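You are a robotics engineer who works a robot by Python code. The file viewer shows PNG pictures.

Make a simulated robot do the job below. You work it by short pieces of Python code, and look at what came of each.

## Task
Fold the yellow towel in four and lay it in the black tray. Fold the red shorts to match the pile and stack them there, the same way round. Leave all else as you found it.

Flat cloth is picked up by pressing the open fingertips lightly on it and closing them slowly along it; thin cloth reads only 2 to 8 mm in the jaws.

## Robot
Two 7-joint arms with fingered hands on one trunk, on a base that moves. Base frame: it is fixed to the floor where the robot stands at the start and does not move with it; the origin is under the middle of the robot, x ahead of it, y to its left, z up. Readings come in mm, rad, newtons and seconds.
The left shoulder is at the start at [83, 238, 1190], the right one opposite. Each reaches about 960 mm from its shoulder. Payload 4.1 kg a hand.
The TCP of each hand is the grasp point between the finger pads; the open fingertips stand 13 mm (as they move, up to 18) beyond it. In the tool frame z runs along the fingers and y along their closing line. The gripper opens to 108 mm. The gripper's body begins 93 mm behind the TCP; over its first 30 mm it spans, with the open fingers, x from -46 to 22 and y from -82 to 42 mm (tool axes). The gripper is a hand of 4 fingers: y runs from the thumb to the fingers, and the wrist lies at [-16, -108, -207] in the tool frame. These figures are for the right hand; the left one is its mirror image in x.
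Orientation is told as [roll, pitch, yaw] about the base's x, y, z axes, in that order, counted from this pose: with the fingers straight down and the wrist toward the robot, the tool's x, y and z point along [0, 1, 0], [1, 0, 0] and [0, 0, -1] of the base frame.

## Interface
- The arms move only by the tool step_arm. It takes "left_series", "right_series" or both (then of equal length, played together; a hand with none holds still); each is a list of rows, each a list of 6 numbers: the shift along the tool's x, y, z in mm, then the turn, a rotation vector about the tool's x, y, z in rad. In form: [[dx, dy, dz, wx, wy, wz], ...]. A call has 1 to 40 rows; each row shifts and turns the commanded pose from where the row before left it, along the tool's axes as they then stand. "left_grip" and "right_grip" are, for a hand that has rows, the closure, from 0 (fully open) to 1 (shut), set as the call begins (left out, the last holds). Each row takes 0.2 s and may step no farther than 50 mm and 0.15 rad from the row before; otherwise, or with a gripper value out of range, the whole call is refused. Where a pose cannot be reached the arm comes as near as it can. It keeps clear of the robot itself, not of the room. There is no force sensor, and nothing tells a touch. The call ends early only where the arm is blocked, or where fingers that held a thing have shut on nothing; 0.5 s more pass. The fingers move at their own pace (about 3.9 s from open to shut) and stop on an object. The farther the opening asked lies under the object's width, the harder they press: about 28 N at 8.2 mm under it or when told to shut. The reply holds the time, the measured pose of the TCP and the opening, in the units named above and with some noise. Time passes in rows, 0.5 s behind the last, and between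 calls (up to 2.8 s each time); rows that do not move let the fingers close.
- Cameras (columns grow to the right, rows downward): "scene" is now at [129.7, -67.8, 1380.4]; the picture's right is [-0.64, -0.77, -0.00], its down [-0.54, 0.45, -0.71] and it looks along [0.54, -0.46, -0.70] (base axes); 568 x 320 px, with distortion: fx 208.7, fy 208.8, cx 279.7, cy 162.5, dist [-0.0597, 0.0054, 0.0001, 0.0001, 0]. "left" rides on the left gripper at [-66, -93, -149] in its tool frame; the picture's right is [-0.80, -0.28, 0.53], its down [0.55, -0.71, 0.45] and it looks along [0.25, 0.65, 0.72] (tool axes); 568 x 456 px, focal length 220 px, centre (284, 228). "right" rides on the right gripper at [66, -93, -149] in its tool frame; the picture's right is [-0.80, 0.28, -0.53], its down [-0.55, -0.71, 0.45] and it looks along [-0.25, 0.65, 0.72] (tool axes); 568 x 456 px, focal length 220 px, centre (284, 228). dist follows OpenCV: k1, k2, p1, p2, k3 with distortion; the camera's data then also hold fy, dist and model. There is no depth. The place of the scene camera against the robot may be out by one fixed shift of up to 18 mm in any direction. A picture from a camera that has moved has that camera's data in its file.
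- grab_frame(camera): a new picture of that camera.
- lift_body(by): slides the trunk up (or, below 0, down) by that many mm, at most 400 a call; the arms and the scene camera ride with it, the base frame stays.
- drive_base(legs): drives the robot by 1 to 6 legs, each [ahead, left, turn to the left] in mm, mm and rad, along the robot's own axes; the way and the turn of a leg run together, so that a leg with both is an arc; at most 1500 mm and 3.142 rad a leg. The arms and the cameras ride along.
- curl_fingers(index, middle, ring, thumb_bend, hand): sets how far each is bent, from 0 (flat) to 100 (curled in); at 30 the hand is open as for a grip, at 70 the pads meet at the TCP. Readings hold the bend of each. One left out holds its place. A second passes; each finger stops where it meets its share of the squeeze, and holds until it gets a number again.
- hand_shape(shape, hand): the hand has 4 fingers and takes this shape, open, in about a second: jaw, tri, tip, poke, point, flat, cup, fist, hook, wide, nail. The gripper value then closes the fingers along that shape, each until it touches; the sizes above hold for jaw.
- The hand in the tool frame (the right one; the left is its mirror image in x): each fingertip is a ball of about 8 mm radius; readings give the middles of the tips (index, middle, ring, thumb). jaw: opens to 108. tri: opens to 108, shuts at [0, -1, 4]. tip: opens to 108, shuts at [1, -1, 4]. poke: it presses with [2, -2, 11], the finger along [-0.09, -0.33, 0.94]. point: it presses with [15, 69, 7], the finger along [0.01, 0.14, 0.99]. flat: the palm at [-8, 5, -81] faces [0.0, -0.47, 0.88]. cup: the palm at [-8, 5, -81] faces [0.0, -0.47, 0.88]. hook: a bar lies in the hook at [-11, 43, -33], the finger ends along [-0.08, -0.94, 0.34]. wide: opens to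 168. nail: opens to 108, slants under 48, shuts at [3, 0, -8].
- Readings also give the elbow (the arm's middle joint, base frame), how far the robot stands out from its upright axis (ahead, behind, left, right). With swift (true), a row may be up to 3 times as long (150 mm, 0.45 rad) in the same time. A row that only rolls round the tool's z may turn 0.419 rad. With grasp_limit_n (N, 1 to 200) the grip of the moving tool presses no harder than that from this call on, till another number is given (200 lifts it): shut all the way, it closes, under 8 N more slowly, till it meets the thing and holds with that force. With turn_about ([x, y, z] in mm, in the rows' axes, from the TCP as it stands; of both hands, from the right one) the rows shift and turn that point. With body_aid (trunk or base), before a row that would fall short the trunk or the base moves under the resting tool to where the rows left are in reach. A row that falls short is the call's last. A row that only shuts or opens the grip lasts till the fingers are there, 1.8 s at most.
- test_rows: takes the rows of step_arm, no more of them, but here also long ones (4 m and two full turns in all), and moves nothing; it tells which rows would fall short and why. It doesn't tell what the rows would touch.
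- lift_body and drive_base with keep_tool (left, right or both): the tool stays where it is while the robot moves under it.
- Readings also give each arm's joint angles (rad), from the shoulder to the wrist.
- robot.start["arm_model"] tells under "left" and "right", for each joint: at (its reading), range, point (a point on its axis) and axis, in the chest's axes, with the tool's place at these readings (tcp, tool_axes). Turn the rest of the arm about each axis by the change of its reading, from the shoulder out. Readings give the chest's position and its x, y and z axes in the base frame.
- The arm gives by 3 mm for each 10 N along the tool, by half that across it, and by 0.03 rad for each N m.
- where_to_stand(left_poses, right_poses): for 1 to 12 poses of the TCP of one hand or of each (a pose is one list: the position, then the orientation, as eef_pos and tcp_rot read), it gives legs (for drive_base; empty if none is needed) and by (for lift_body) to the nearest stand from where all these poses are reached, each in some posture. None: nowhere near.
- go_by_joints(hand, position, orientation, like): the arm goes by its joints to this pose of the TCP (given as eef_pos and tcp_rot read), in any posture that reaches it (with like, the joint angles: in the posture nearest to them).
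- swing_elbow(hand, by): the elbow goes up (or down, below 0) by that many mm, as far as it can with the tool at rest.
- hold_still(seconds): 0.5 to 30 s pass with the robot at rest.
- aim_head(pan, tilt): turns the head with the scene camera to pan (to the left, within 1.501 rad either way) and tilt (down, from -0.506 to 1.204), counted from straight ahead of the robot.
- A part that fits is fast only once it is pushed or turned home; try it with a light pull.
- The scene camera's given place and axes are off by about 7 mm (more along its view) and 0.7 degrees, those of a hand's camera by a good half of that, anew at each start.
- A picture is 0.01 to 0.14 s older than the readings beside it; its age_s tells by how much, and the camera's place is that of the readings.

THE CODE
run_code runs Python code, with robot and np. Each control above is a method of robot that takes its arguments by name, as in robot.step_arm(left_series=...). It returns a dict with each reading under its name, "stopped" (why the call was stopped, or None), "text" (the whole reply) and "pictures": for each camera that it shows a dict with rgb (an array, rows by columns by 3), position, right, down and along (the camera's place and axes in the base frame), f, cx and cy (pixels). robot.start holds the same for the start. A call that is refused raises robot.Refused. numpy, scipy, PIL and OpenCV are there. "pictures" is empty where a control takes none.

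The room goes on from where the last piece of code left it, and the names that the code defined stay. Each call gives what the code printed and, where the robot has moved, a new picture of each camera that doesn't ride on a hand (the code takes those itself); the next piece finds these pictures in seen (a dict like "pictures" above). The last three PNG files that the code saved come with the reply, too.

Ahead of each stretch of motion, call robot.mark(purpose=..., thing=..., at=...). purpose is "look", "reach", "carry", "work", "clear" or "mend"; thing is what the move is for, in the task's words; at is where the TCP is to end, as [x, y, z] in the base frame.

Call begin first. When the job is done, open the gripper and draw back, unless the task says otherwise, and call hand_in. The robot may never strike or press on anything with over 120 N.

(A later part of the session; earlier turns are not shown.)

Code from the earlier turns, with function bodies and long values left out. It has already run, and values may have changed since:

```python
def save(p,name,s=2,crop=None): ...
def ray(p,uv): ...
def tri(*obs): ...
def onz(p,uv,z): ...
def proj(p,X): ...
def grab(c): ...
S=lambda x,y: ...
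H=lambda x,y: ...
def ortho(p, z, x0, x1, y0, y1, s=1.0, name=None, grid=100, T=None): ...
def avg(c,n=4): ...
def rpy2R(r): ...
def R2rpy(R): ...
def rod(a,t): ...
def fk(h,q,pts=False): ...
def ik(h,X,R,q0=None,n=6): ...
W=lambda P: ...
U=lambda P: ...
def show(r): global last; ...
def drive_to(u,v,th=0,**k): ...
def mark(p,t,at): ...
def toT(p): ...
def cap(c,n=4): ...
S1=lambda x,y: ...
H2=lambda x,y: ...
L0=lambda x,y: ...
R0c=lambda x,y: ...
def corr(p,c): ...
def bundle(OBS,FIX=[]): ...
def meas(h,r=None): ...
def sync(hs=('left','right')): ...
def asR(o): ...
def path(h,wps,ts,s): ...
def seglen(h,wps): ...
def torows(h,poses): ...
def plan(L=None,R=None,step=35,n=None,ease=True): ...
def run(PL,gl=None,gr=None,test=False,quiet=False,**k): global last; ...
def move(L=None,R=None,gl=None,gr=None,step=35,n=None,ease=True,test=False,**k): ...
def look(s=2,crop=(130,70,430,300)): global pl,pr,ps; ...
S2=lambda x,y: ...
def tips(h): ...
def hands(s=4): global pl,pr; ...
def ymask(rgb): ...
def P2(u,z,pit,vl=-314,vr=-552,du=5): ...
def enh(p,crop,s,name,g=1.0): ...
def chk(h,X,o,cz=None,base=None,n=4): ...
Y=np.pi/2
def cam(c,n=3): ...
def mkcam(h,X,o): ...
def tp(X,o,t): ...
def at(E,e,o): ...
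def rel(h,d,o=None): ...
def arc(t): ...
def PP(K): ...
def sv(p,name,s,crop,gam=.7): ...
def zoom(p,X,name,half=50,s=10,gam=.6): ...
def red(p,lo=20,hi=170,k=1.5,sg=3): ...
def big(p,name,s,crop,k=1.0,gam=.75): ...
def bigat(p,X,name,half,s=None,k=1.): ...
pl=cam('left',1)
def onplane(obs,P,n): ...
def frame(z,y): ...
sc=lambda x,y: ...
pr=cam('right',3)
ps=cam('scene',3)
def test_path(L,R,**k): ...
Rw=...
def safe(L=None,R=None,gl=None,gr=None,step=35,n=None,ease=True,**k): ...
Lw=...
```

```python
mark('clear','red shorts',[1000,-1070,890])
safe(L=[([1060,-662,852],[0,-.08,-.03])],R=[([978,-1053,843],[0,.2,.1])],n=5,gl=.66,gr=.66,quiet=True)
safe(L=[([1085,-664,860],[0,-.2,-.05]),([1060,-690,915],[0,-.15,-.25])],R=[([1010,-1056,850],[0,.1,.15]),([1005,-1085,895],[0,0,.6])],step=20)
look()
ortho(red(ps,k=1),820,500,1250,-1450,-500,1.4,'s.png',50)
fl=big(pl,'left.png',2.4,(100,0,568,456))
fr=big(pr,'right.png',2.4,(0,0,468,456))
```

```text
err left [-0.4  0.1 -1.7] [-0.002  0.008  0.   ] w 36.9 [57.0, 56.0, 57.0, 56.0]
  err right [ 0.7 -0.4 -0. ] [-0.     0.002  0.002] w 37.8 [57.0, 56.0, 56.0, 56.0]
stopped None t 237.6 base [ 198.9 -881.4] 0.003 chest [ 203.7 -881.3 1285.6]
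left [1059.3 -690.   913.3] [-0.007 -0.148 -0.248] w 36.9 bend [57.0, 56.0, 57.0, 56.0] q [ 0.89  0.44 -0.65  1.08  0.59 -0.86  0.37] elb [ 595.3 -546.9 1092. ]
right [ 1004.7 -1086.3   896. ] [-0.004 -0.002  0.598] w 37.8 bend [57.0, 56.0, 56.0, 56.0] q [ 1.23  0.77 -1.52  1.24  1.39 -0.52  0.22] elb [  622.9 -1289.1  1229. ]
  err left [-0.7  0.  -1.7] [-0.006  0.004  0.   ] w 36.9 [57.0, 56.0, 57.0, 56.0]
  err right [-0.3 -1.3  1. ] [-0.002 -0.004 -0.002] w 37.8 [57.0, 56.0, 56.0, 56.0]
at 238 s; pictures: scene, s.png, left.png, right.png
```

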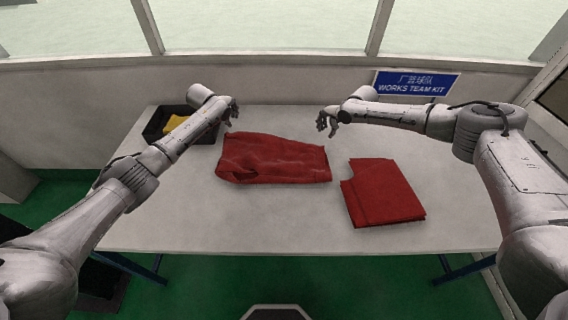

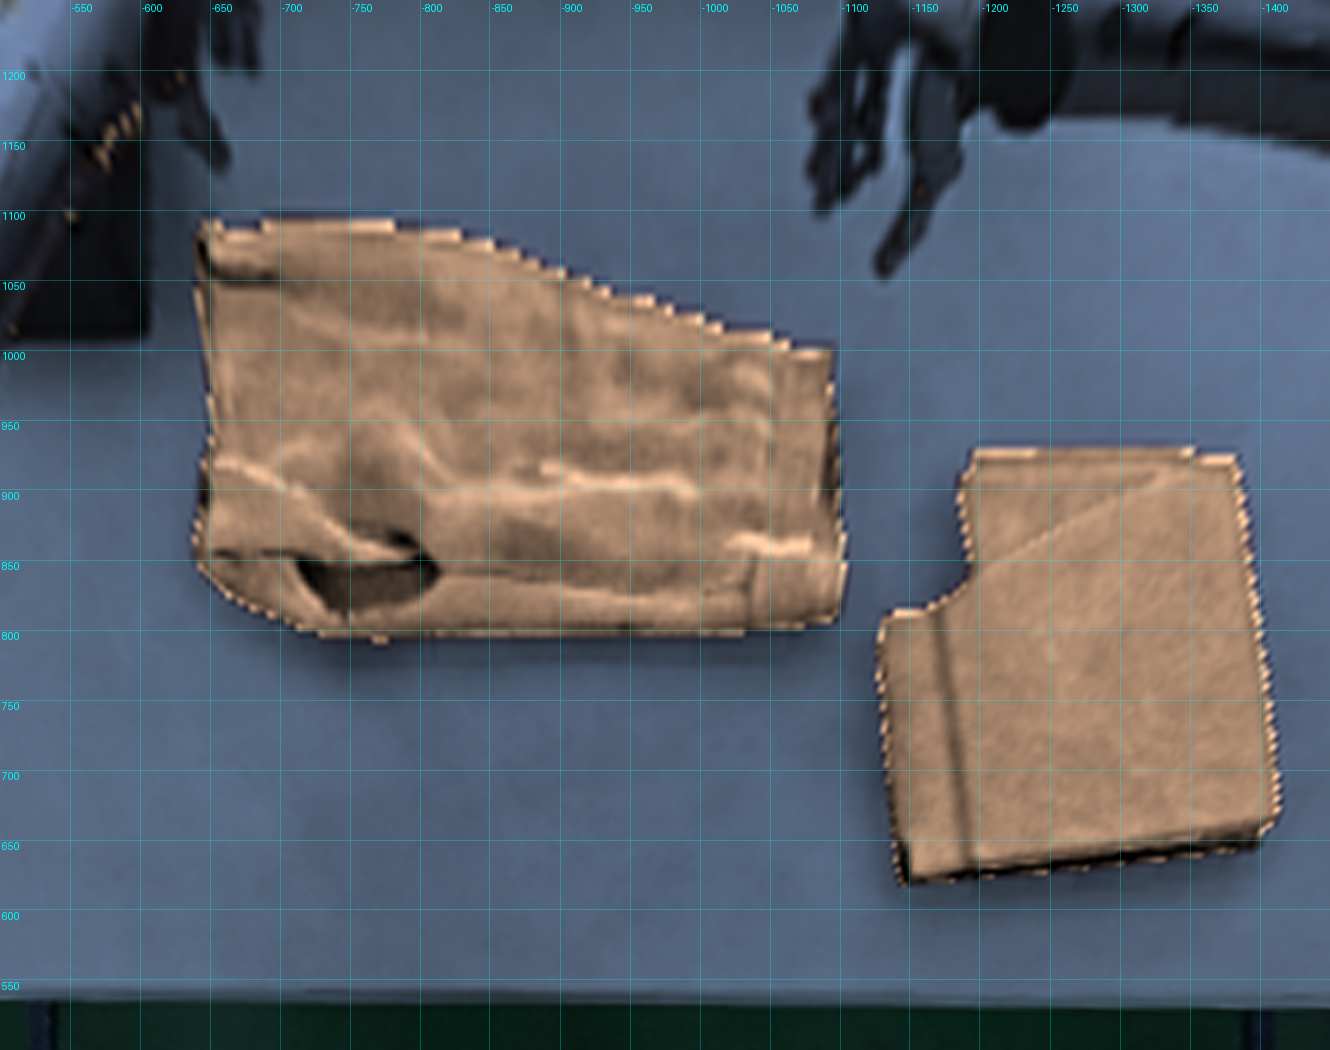

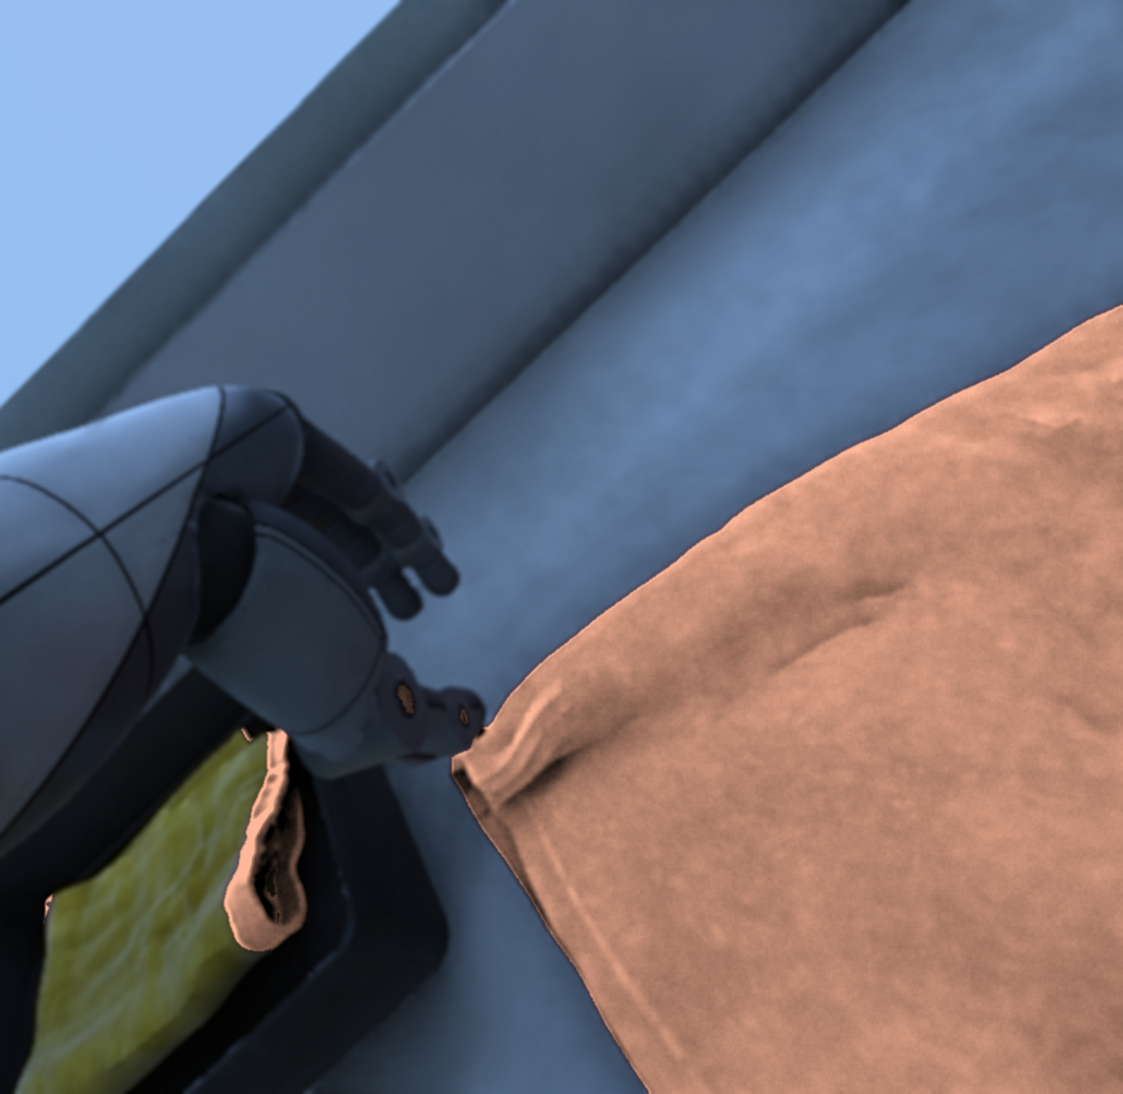

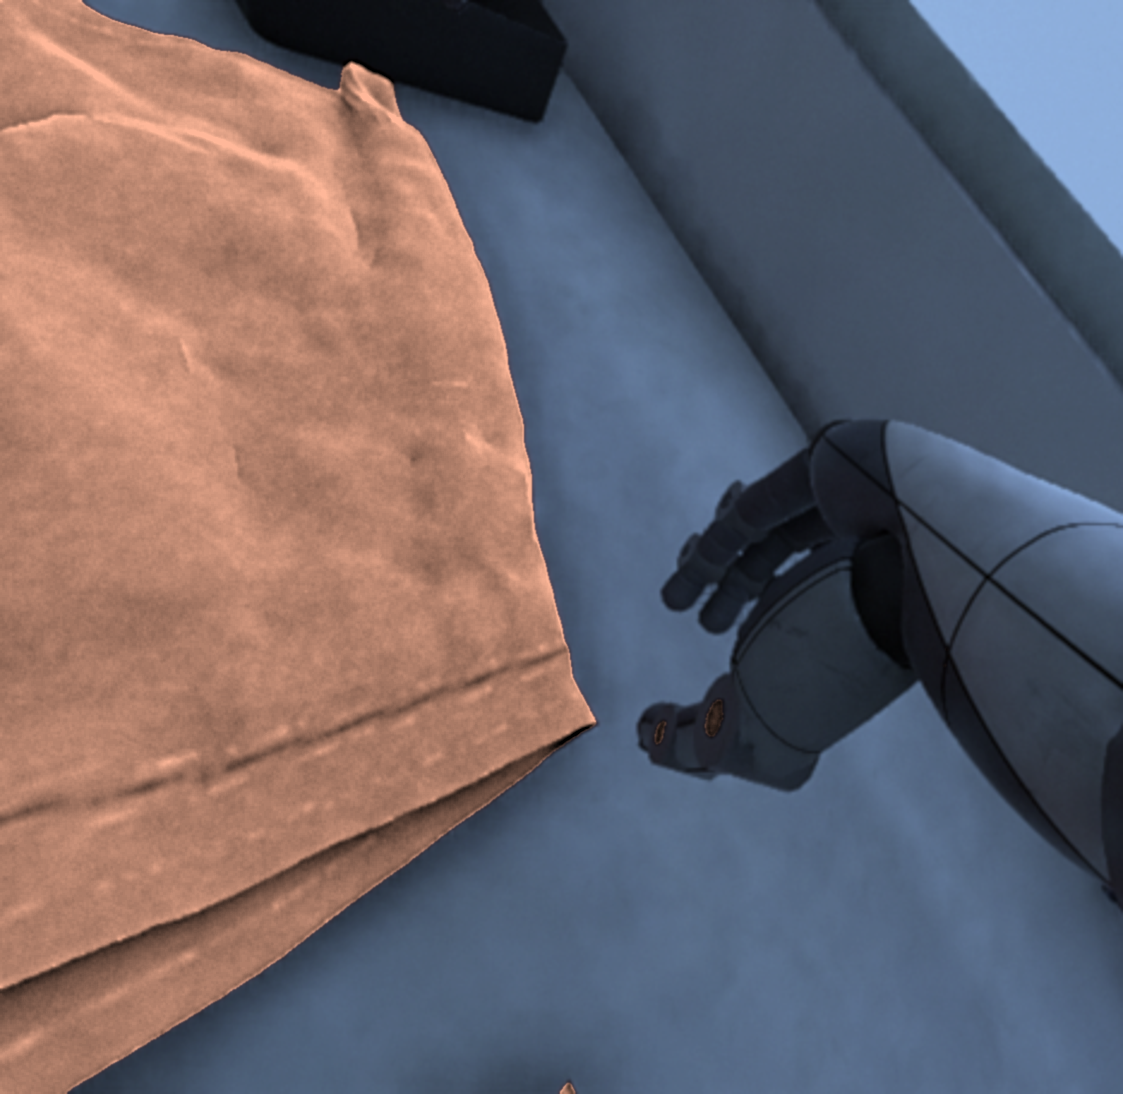

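```python
print('W+',tri(fr(595,722),(ps,proj(ps,np.array([1001,-1094,820.])))))
mark('reach','red shorts',[822,-1077,820])
drive_to(290,-980);sync()
safe(L=[([1050,-930,925],[0,-.05,-1.0]),([968,-1066,885],[0,0,-Y])],R=[([930,-1150,915],[0,0,1.15]),([822,-1078,890],[0,0,Y])],gl=.44,gr=.44,step=35)
look()
ortho(red(ps,k=1),820,500,1250,-1450,-500,1.4,'s.png',50)
fl=big(pl,'left.png',2.4,(100,0,568,456))
fr=big(pr,'right.png',2.4,(0,0,468,456))
```

```text
W+ (array([  995.9, -1092.7,   825. ]), [0.3, 0.3])
stopped None t 239.6 base [ 288.5 -975.1] 0.004 chest [ 294.3 -978.8 1285.6]
left [1150.3 -789.7  914. ] [-0.003 -0.145 -0.249] w 36.9 bend [57.0, 56.0, 57.0, 56.0] q [ 0.89  0.43 -0.66  1.08  0.59 -0.87  0.37] elb [ 688.1 -645.7 1093. ]
right [ 1094.8 -1185.5   896.3] [0.002 0.    0.596] w 37.8 bend [57.0, 56.0, 56.0, 56.0] q [ 1.23  0.77 -1.52  1.23  1.4  -0.52  0.21] elb [  713.6 -1387.1  1229. ]
stopped None t 243.8 base [ 288.5 -975. ] 0.004 chest [ 293.8 -979.9 1285.7]
left [  968.6 -1066.3   884.5] [ 0.002 -0.004 -1.567] w 58.2 bend [48.0, 48.0, 48.0, 49.0] q [ 1.03  0.22 -0.88  1.16  1.32 -1.14 -0.71] elb [ 711.1 -739.9 1109. ]
right [  822.9 -1076.9   889.9] [ 0.002 -0.005  1.572] w 60.3 bend [48.0, 48.0, 48.0, 48.0] q [ 1.18  0.97 -1.57  2.    1.52 -0.57 -0.41] elb [  674.2 -1452.6  1245. ]
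  err left [ 0.6 -0.3 -0.5] [-0.004 -0.002  0.003] w 58.2 [48.0, 48.0, 48.0, 49.0]
  err right [ 0.9  1.1 -0.1] [0.005 0.002 0.002] w 60.3 [48.0, 48.0, 48.0, 48.0]
at 244 s; pictures: scene, s.png, left.png, right.png
```

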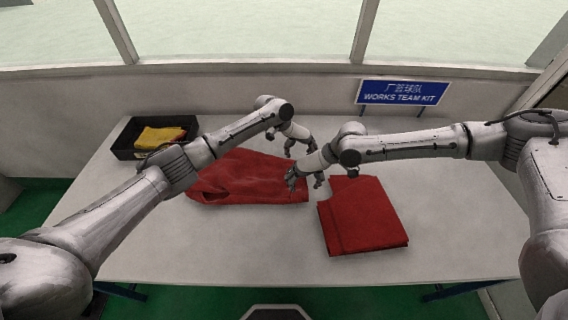

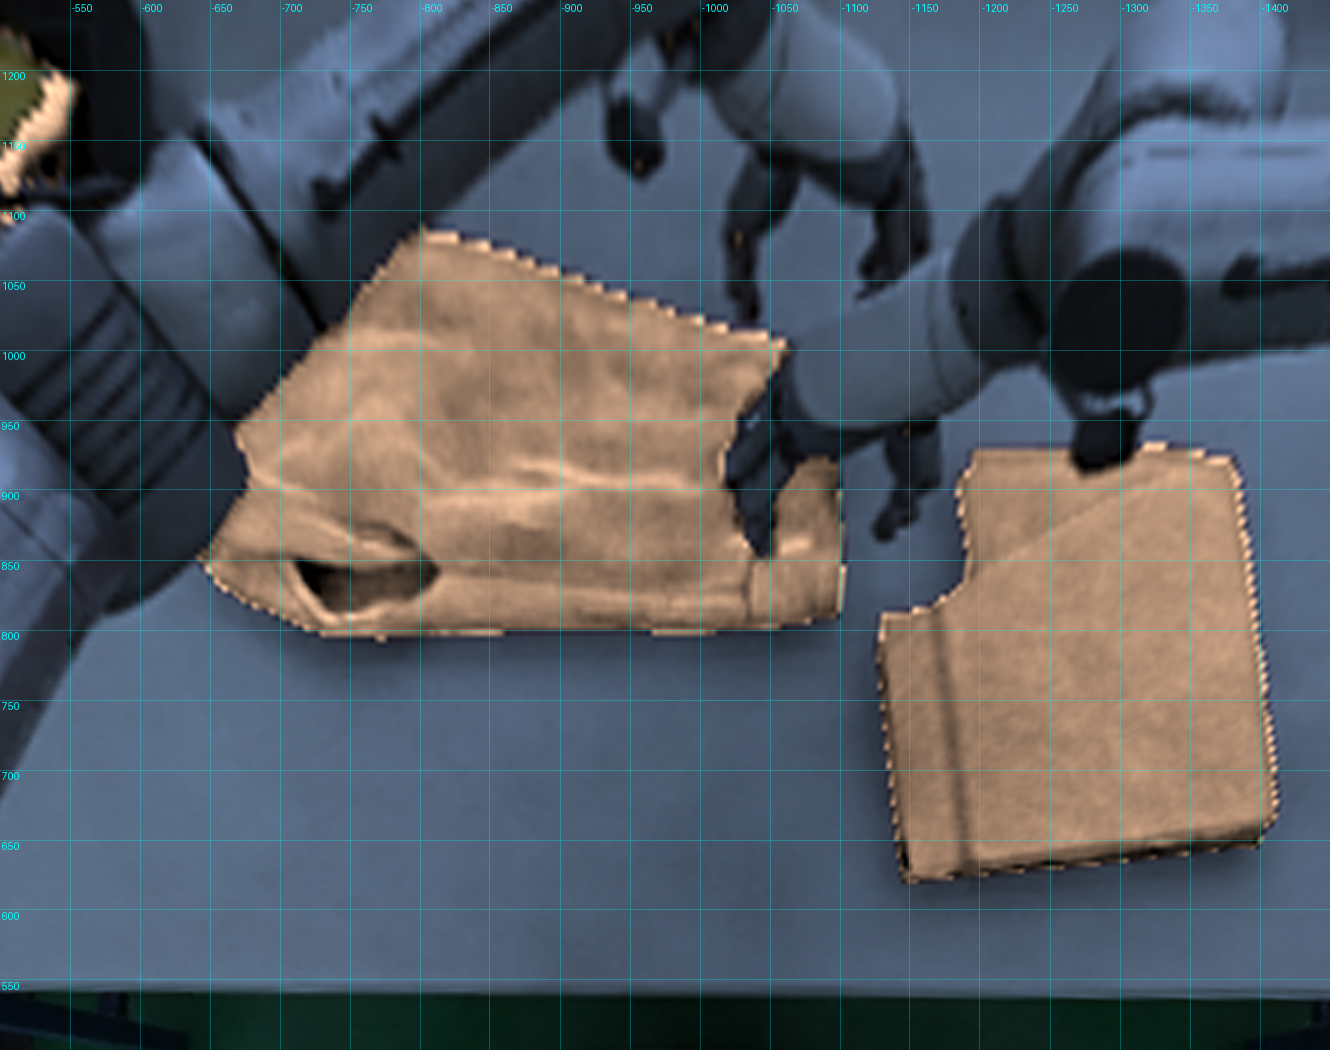

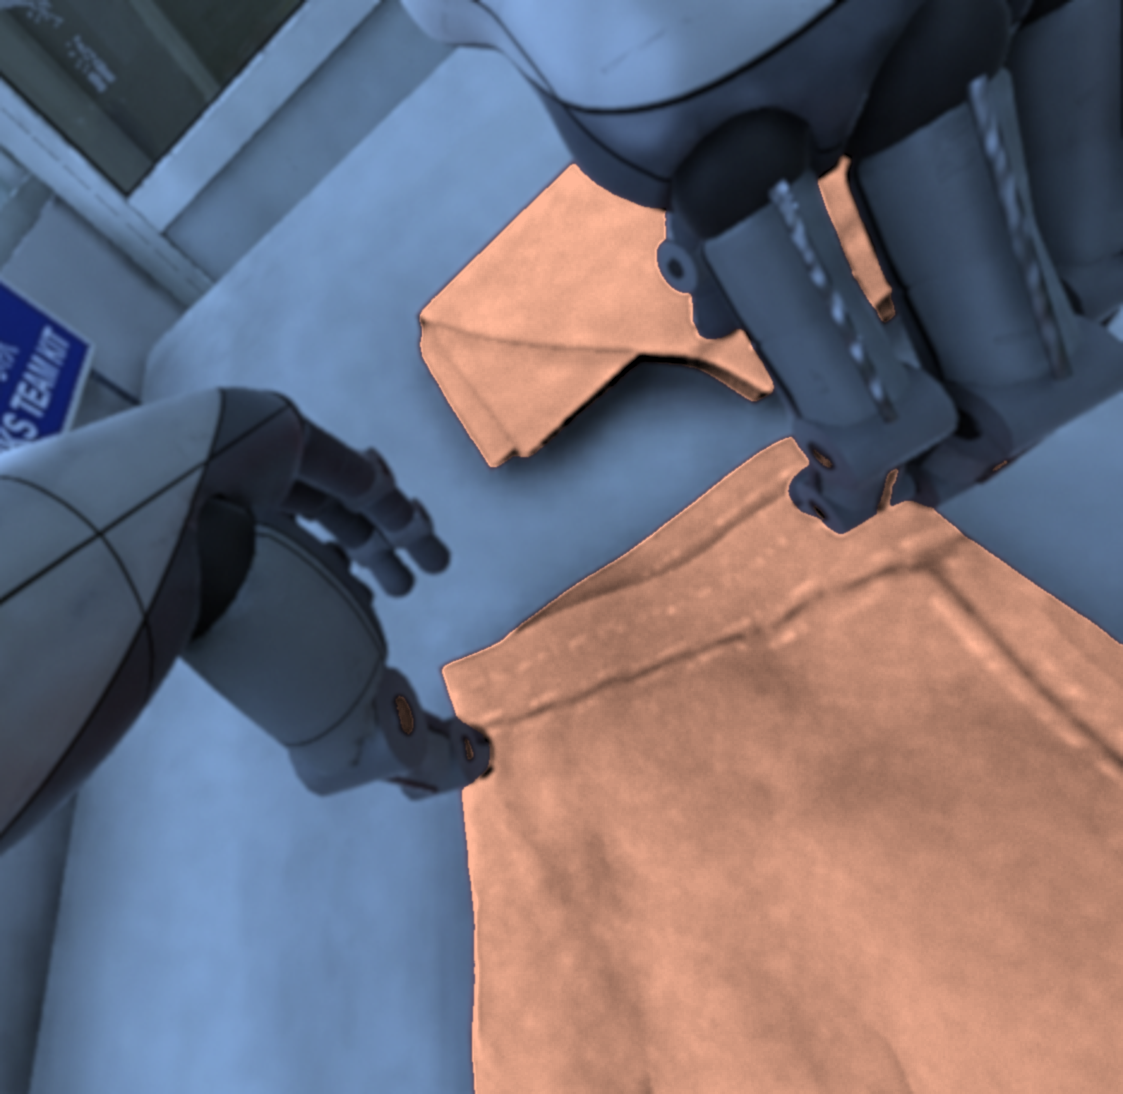

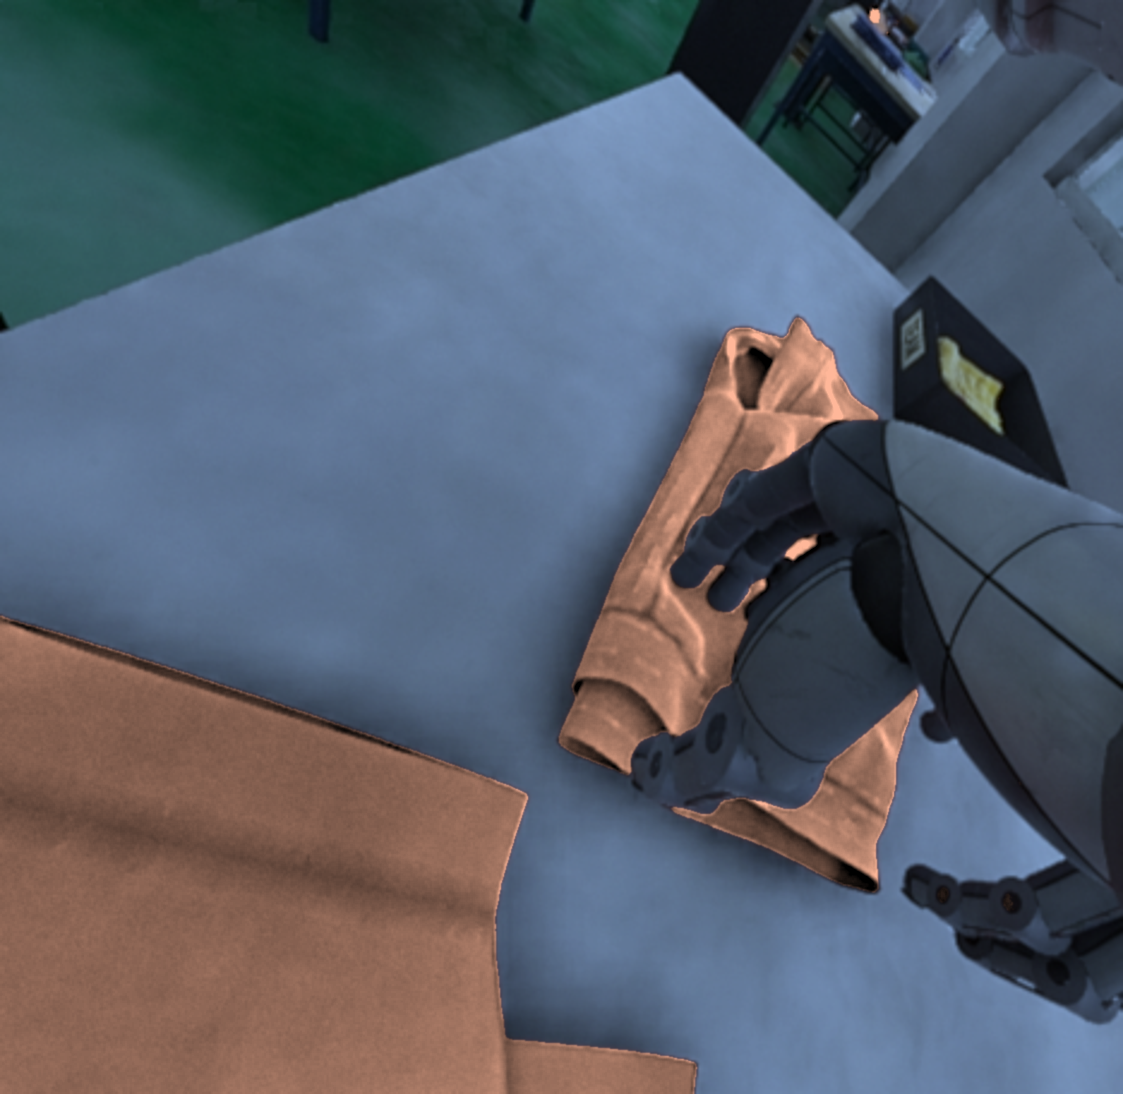

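```python
print('W+',tri(fl(443,668),fr(878,890)))
print('near back corner',tri(fl(792,437),fr(560,742)))
print('pile corner',tri(fl(773,390),fr(528,795)))
print('seam',tri(fl(930,560),fr(650,615)))
print([onz(*fr(*a),815) for a in [(573,685),(560,742),(625,772),(680,812),(780,850)]])
fr=big(pr,'right.png',7,(215,240,395,385))
fl=big(pl,'left.png',5,(270,160,530,330))
```

```text
W+ (array([  996.5, -1094.5,   820.8]), [0.4, 0.4])
near back corner (array([  812.4, -1102.5,   815.6]), [1.3, 1.3])
pile corner (array([  806.2, -1126.1,   820.5]), [1.1, 1.1])
seam (array([  822.6, -1030.6,   829.4]), [0.6, 0.6])
[array([  805.8, -1076.4,   815. ]), array([  811.4, -1101.5,   815. ]), array([  844.5, -1099.9,   815. ]), array([  876.7, -1104.1,   815. ]), array([  936. , -1098.1,   815. ])]
at 244 s; pictures: right.png, left.png
```

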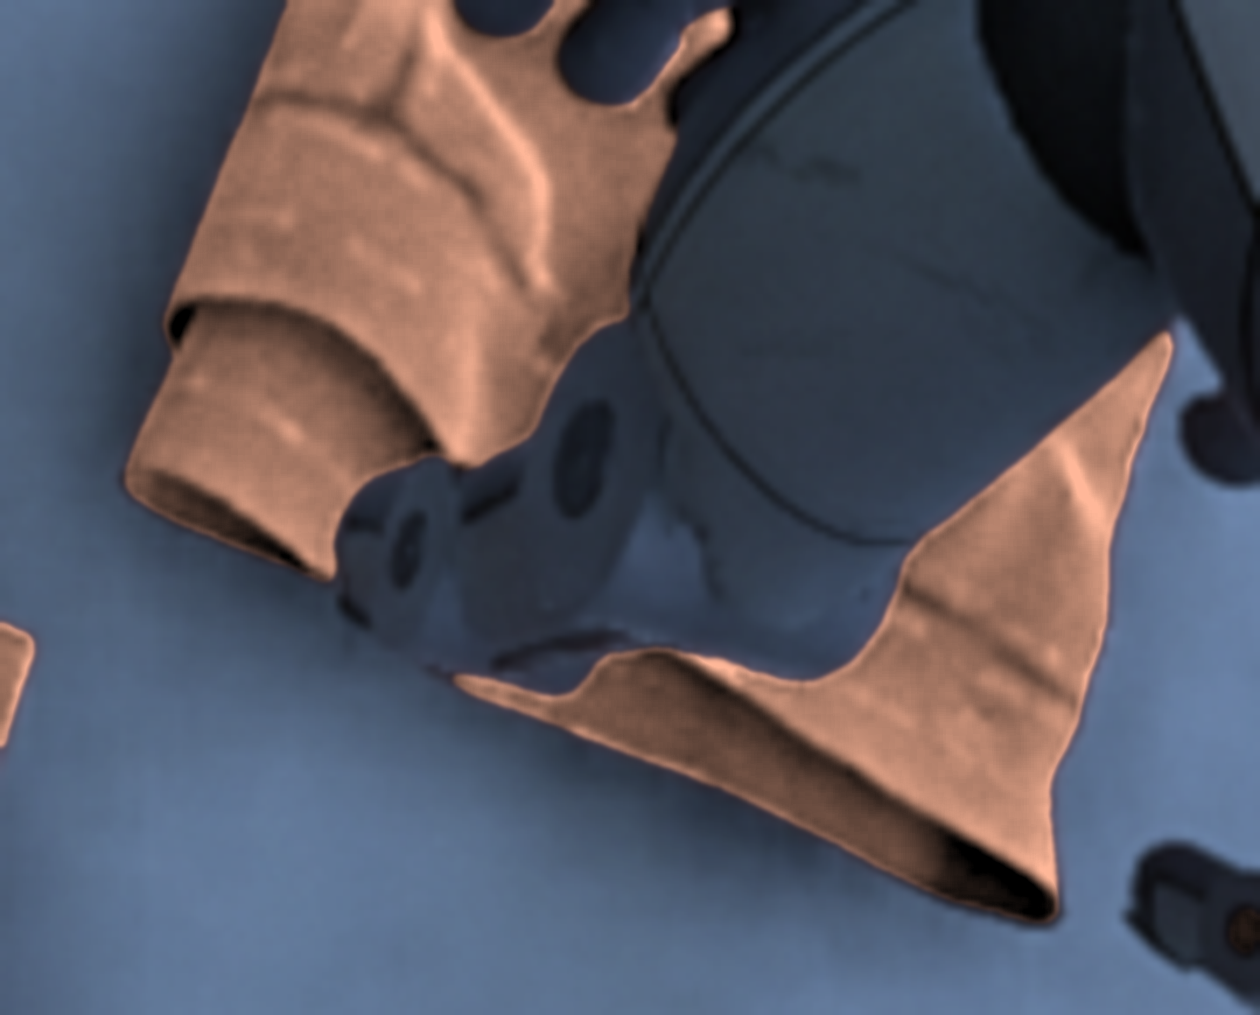

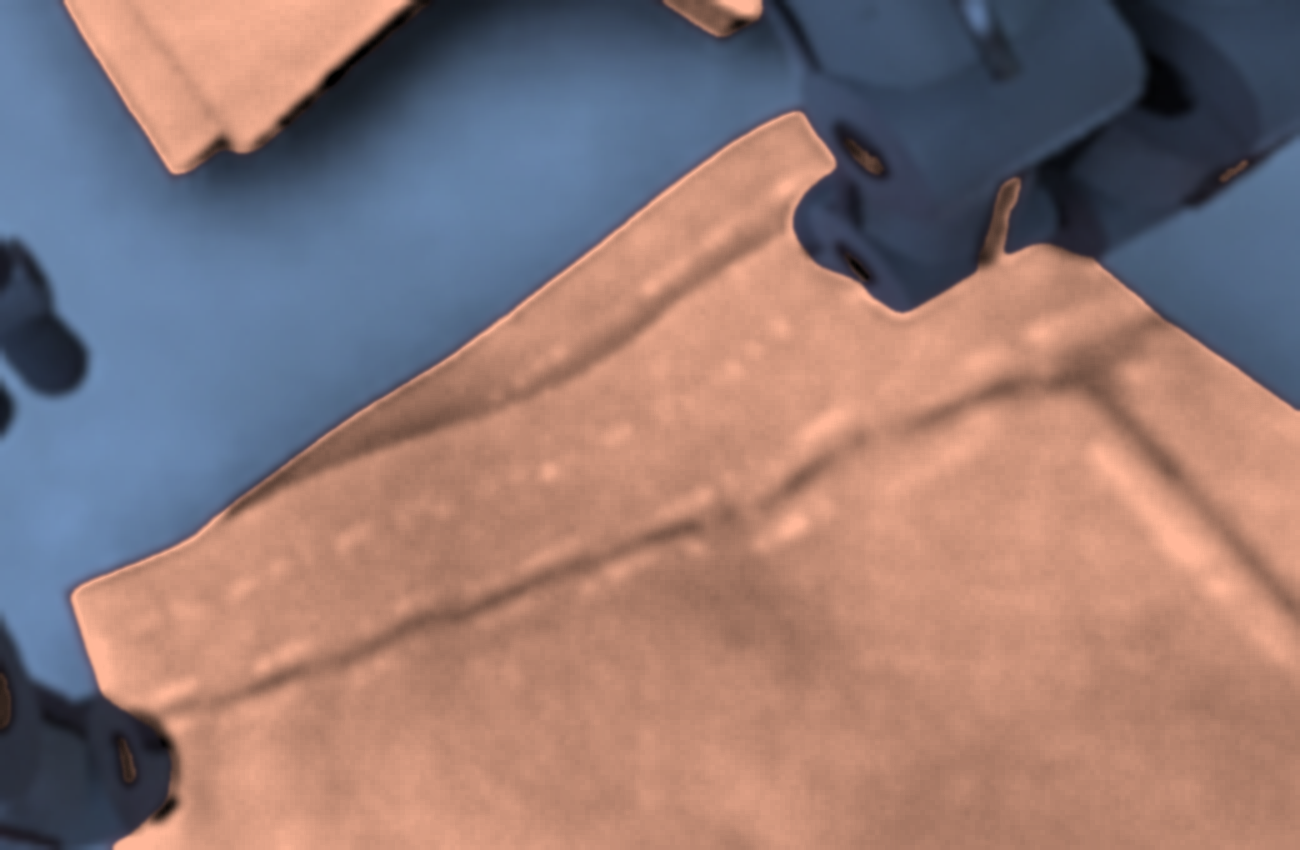

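```python
oL=[0,.1,-Y];oR=[0,-.1,Y]
safe(L=[([966,-1067,815],oL)],R=[([824,-1074,815],oR)],step=18)
safe(L=[([966,-1065,814],[0,.03,-Y])],R=[([824,-1070,814],[0,-.03,Y])],n=11,ease=False,gl=1,gr=1,quiet=True)
mark('work','red shorts',[824,-770,850])
safe(L=[([966,-1062,885],[0,0,-Y])],R=[([824,-1066,885],[0,0,Y])],step=22)
look()
fl=big(pl,'left.png',2.4,(100,0,568,456))
fr=big(pr,'right.png',2.4,(0,0,468,456))
```

```text
stopped None t 245.6 base [ 288.5 -975. ] 0.004 chest [ 292.4 -979.8 1285.9]
left [  966.2 -1067.2   816. ] [-0.002  0.093 -1.569] w 58.2 bend [48.0, 48.0, 48.0, 49.0] q [ 1.03  0.12 -0.94  0.94  1.28 -1.09 -0.8 ] elb [ 704.3 -780.8 1100. ]
right [  825.  -1073.4   816.5] [-0.005 -0.098  1.576] w 60.3 bend [48.0, 48.0, 48.0, 48.0] q [ 1.03  0.89 -1.54  1.84  1.63 -0.48 -0.67] elb [  665.2 -1443.5  1187. ]
  err left [ 0.2 -0.2  1. ] [-0.007  0.002  0.001] w 58.2 [48.0, 48.0, 48.0, 49.0]
  err right [1.  0.6 1.5] [-0.002 -0.005  0.004] w 60.3 [48.0, 48.0, 48.0, 48.0]
  err left [ 0.4 -0.5  2.5] [ 0.    -0.002  0.   ] w 0.9 [70.0, 71.0, 71.0, 64.0]
  err right [1.3 2.4 3.6] [ 0.012 -0.007  0.004] w 4.8 [66.0, 70.0, 72.0, 67.0]
stopped None t 250.6 base [ 288.5 -975. ] 0.004 chest [ 293.8 -979.7 1285.4]
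left [  966.2 -1061.8   884.2] [ 0.002 -0.002 -1.569] w 0.0 bend [70.0, 72.0, 72.0, 67.0] q [ 1.02  0.24 -0.89  1.18  1.33 -1.14 -0.7 ] elb [ 711.4 -733.8 1109. ]
right [  824.9 -1065.5   884.7] [-0.003 -0.002  1.57 ] w 0.0 bend [70.0, 71.0, 72.0, 69.0] q [ 1.18  0.94 -1.57  1.99  1.48 -0.57 -0.37] elb [  679.3 -1444.   1239. ]
  err left [ 0.2  0.2 -0.8] [-0.002 -0.002  0.001] w 0.0 [70.0, 72.0, 72.0, 67.0]
  err right [ 0.9  0.5 -0.3] [ 0.002 -0.003 -0.   ] w 0.0 [70.0, 71.0, 72.0, 69.0]
at 251 s; pictures: scene, s.png, left.png, right.png
```

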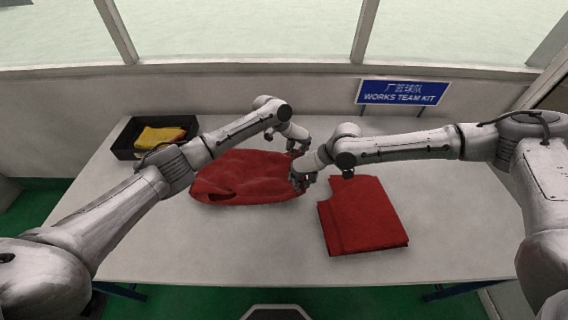

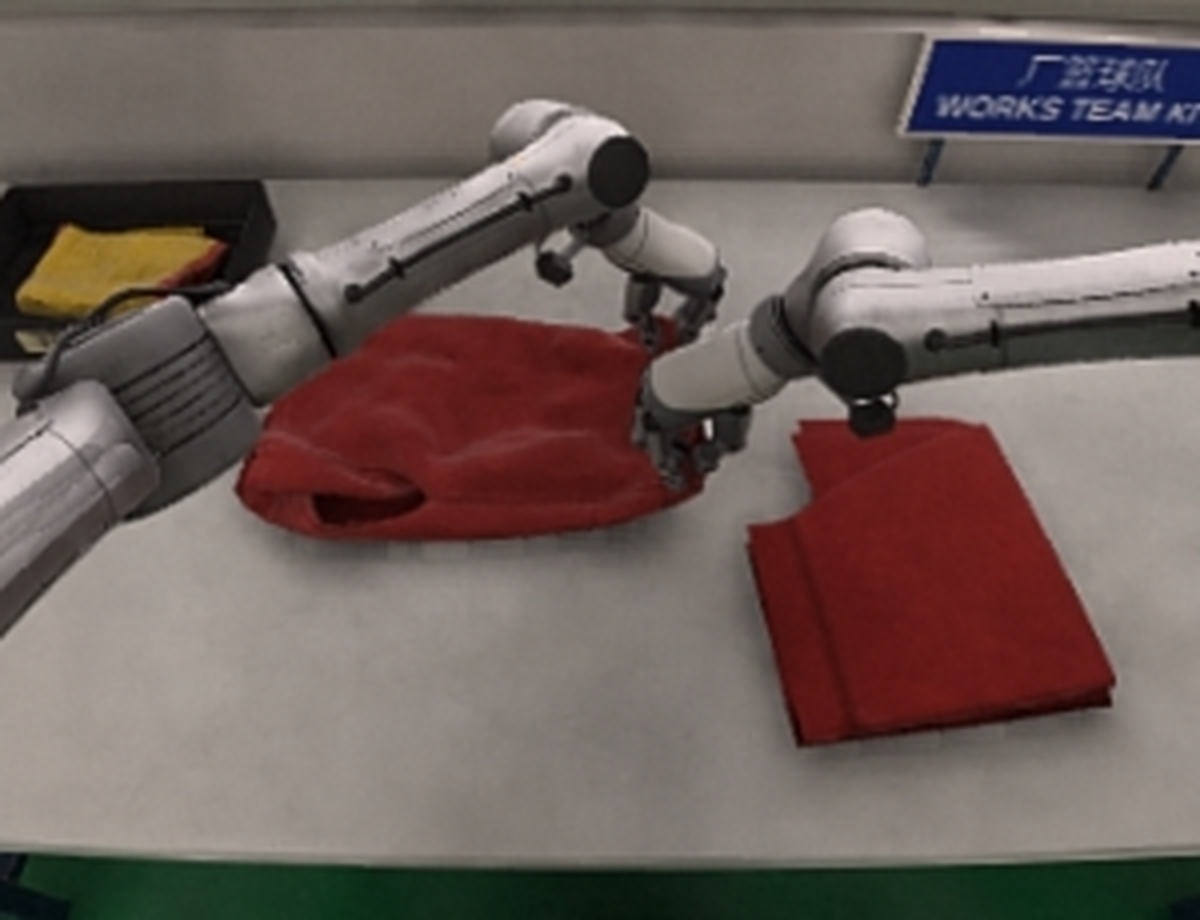

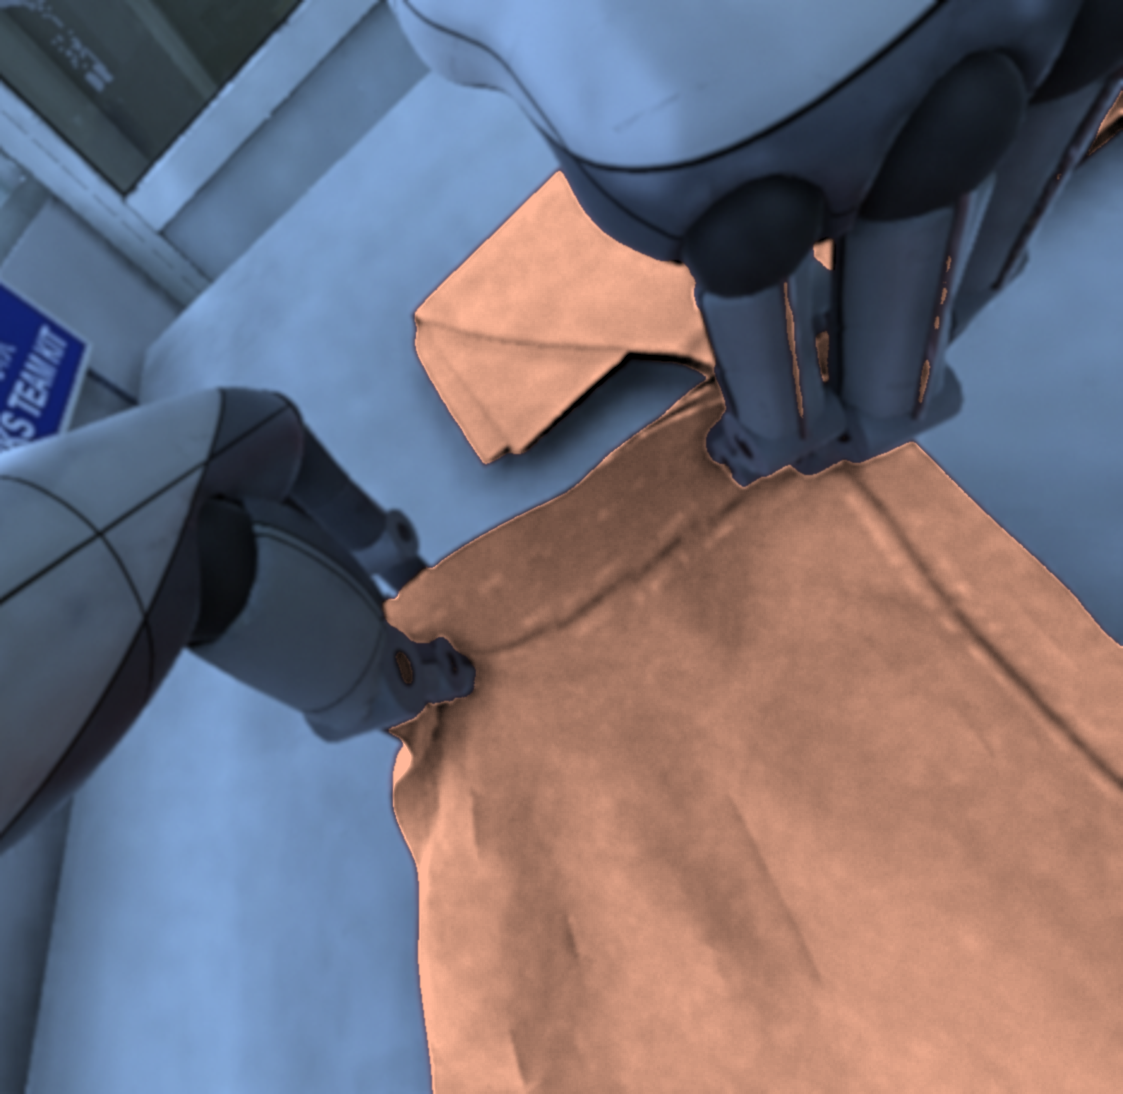

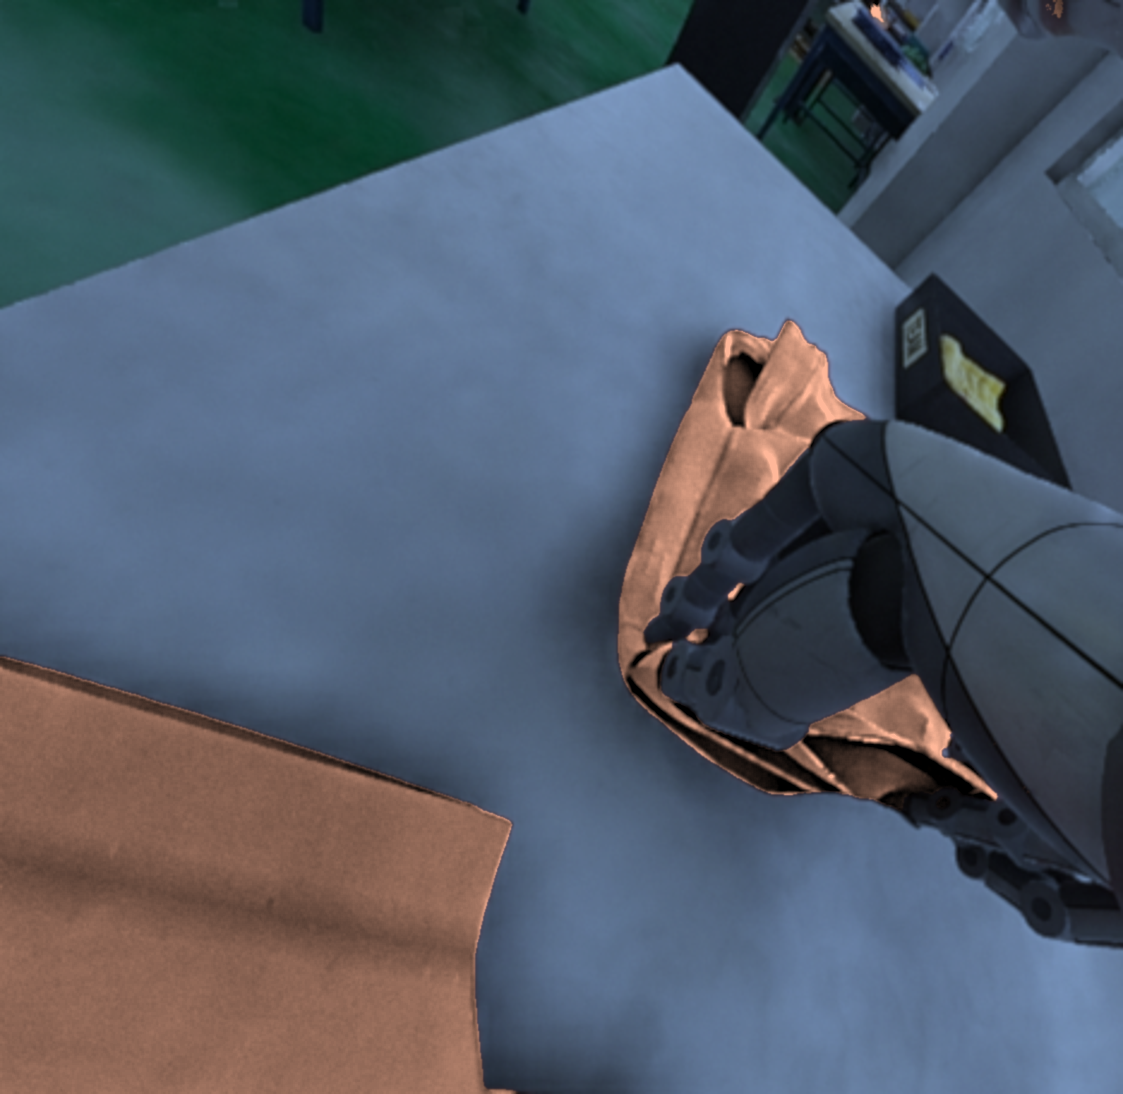

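```python
sv(pr,'right.png',6,(240,230,460,400),.5)
sv(ps,'s.png',12,(255,125,345,215),.6)
print(tips('left'),tips('right'))
```

```text
[[  957.2 -1064.8   879.5]
 [  979.5 -1061.2   881.5]
 [  993.9 -1060.6   883.6]
 [  966.2 -1049.4   881.4]] [[  815.8 -1060.6   879.6]
 [  836.8 -1061.5   881.1]
 [  852.3 -1063.9   884.3]
 [  823.8 -1072.7   882.5]]
at 251 s; pictures: right.png, s.png
```

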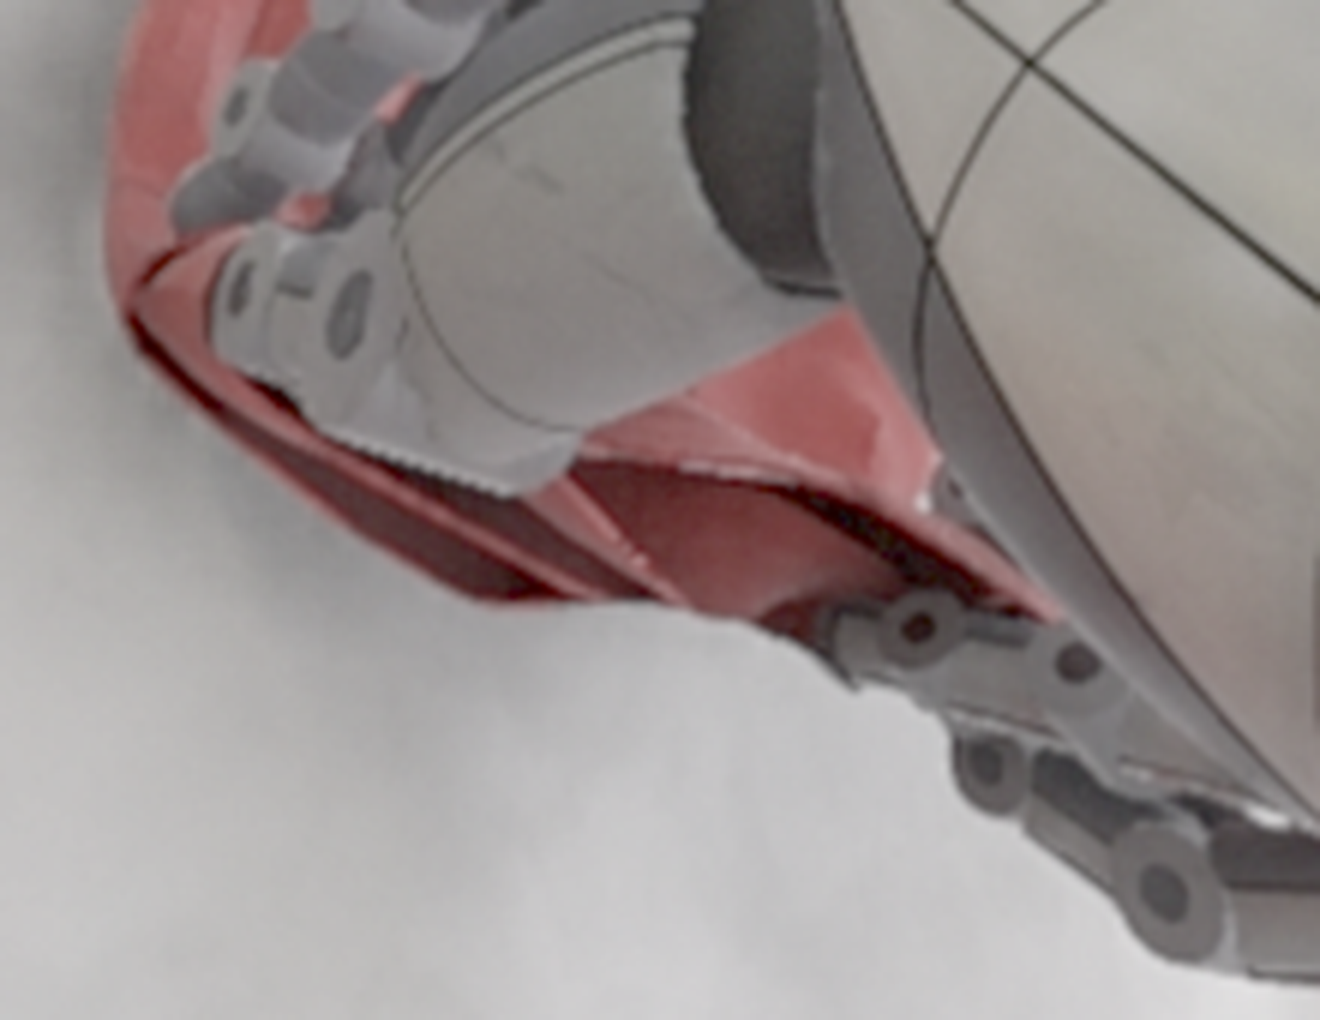

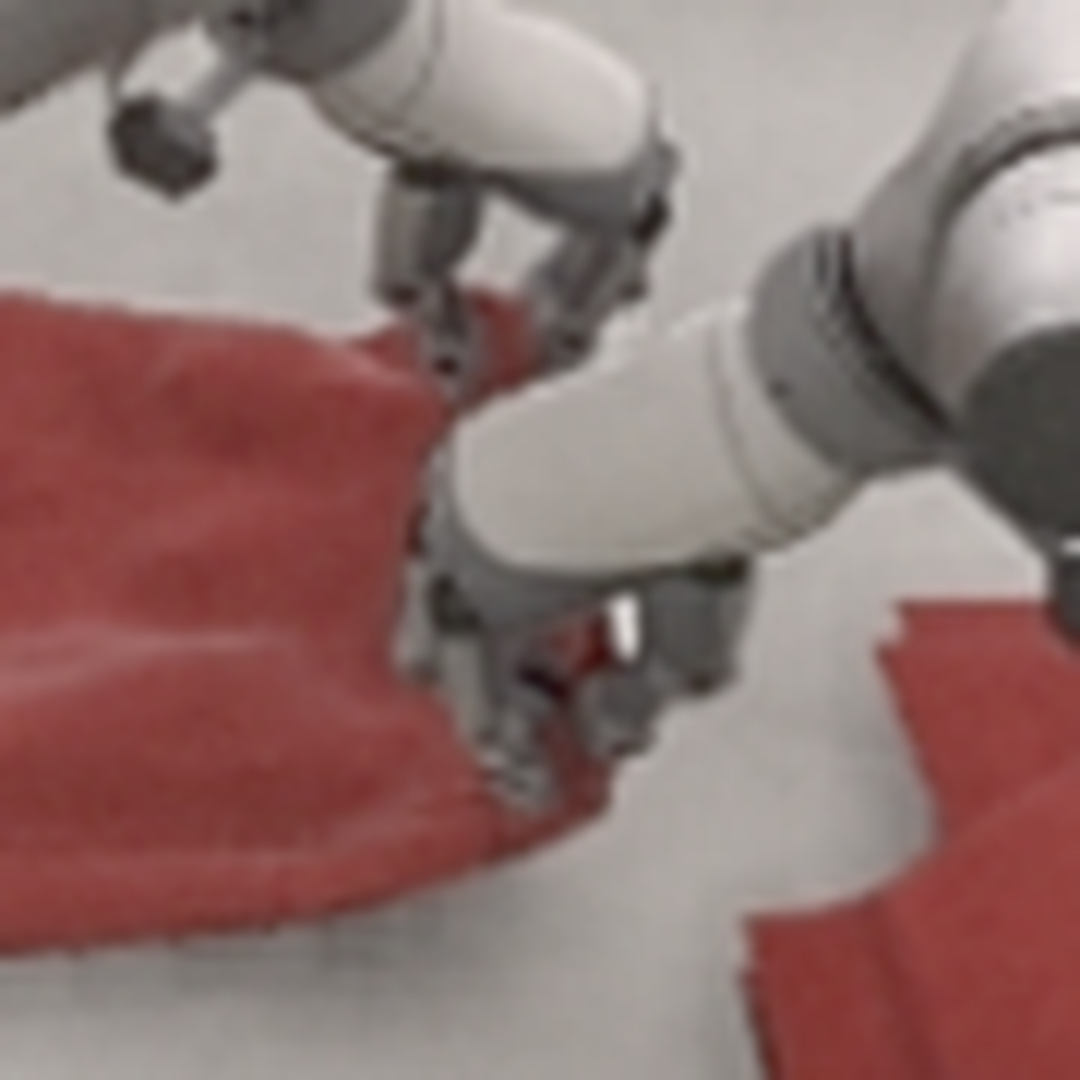

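```python
for X in [(985,-1088,805),(965,-1075,805),(960,-1060,805),(960,-1050,805),(966,-1062,870)]:
    u=proj(pr,np.array(X,float));print(X,((u-[240,230])*6).round())
for a in [(490,600),(680,605),(760,625),(850,685)]:
    print(a,[onz(pr,(240+a[0]/6,230+a[1]/6),z) for z in (805,830,860)])
```

```text
(985, -1088, 805) [660. 841.]
(965, -1075, 805) [597. 736.]
(960, -1060, 805) [588. 652.]
(960, -1050, 805) [593. 606.]
(966, -1062, 870) [862. 645.]
(490, 600) [array([  932.1, -1060.6,   805. ]), array([  913. , -1071.8,   830. ]), array([  890.1, -1085.1,   860. ])]
(680, 605) [array([  985.7, -1038.9,   805. ]), array([  960.8, -1052.4,   830. ]), array([  931.1, -1068.5,   860. ])]
(760, 625) [array([ 1011.7, -1032.6,   805. ]), array([  984.1, -1046.7,   830. ]), array([  951. , -1063.7,   860. ])]
(850, 685) [array([ 1043.1, -1034. ,   805. ]), array([ 1012.2, -1048. ,   830. ]), array([  975. , -1064.8,   860. ])]
at 251 s; pictures: none, as the robot has not moved
```

```python
safe(L=[([966,-1040,965],[0,0,-Y]),([966,-975,1030],[0,0,-Y])],R=[([824,-1046,965],[0,0,Y]),([824,-978,1038],[0,0,Y])],step=28)
look()
fl=big(pl,'left.png',2.4,(100,0,568,456))
fr=big(pr,'right.png',2.4,(0,0,468,456))
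```

```text
stopped None t 253.1 base [ 288.5 -975.1] 0.004 chest [ 294.1 -979.1 1285.6]
left [ 966.2 -974.4 1029.7] [ 0.002 -0.002 -1.569] w 0.0 bend [70.0, 72.0, 72.0, 67.0] q [ 1.09  0.5  -0.75  1.5   1.47 -1.36 -0.56] elb [ 723.1 -644.1 1163. ]
right [ 824.9 -976.7 1038. ] [-0.002 -0.     1.572] w 0.0 bend [70.0, 71.0, 72.0, 70.0] q [ 1.44  0.88 -1.45  2.09  1.58 -0.72 -0.11] elb [  714.8 -1399.1  1321. ]
  err left [ 0.2  0.6 -0.3] [-0.002 -0.002  0.001] w 0.0 [70.0, 72.0, 72.0, 67.0]
  err right [ 0.9  1.3 -0. ] [ 0.    -0.002  0.002] w 0.0 [70.0, 71.0, 72.0, 70.0]
at 253 s; pictures: scene, s.png, left.png, right.png
```

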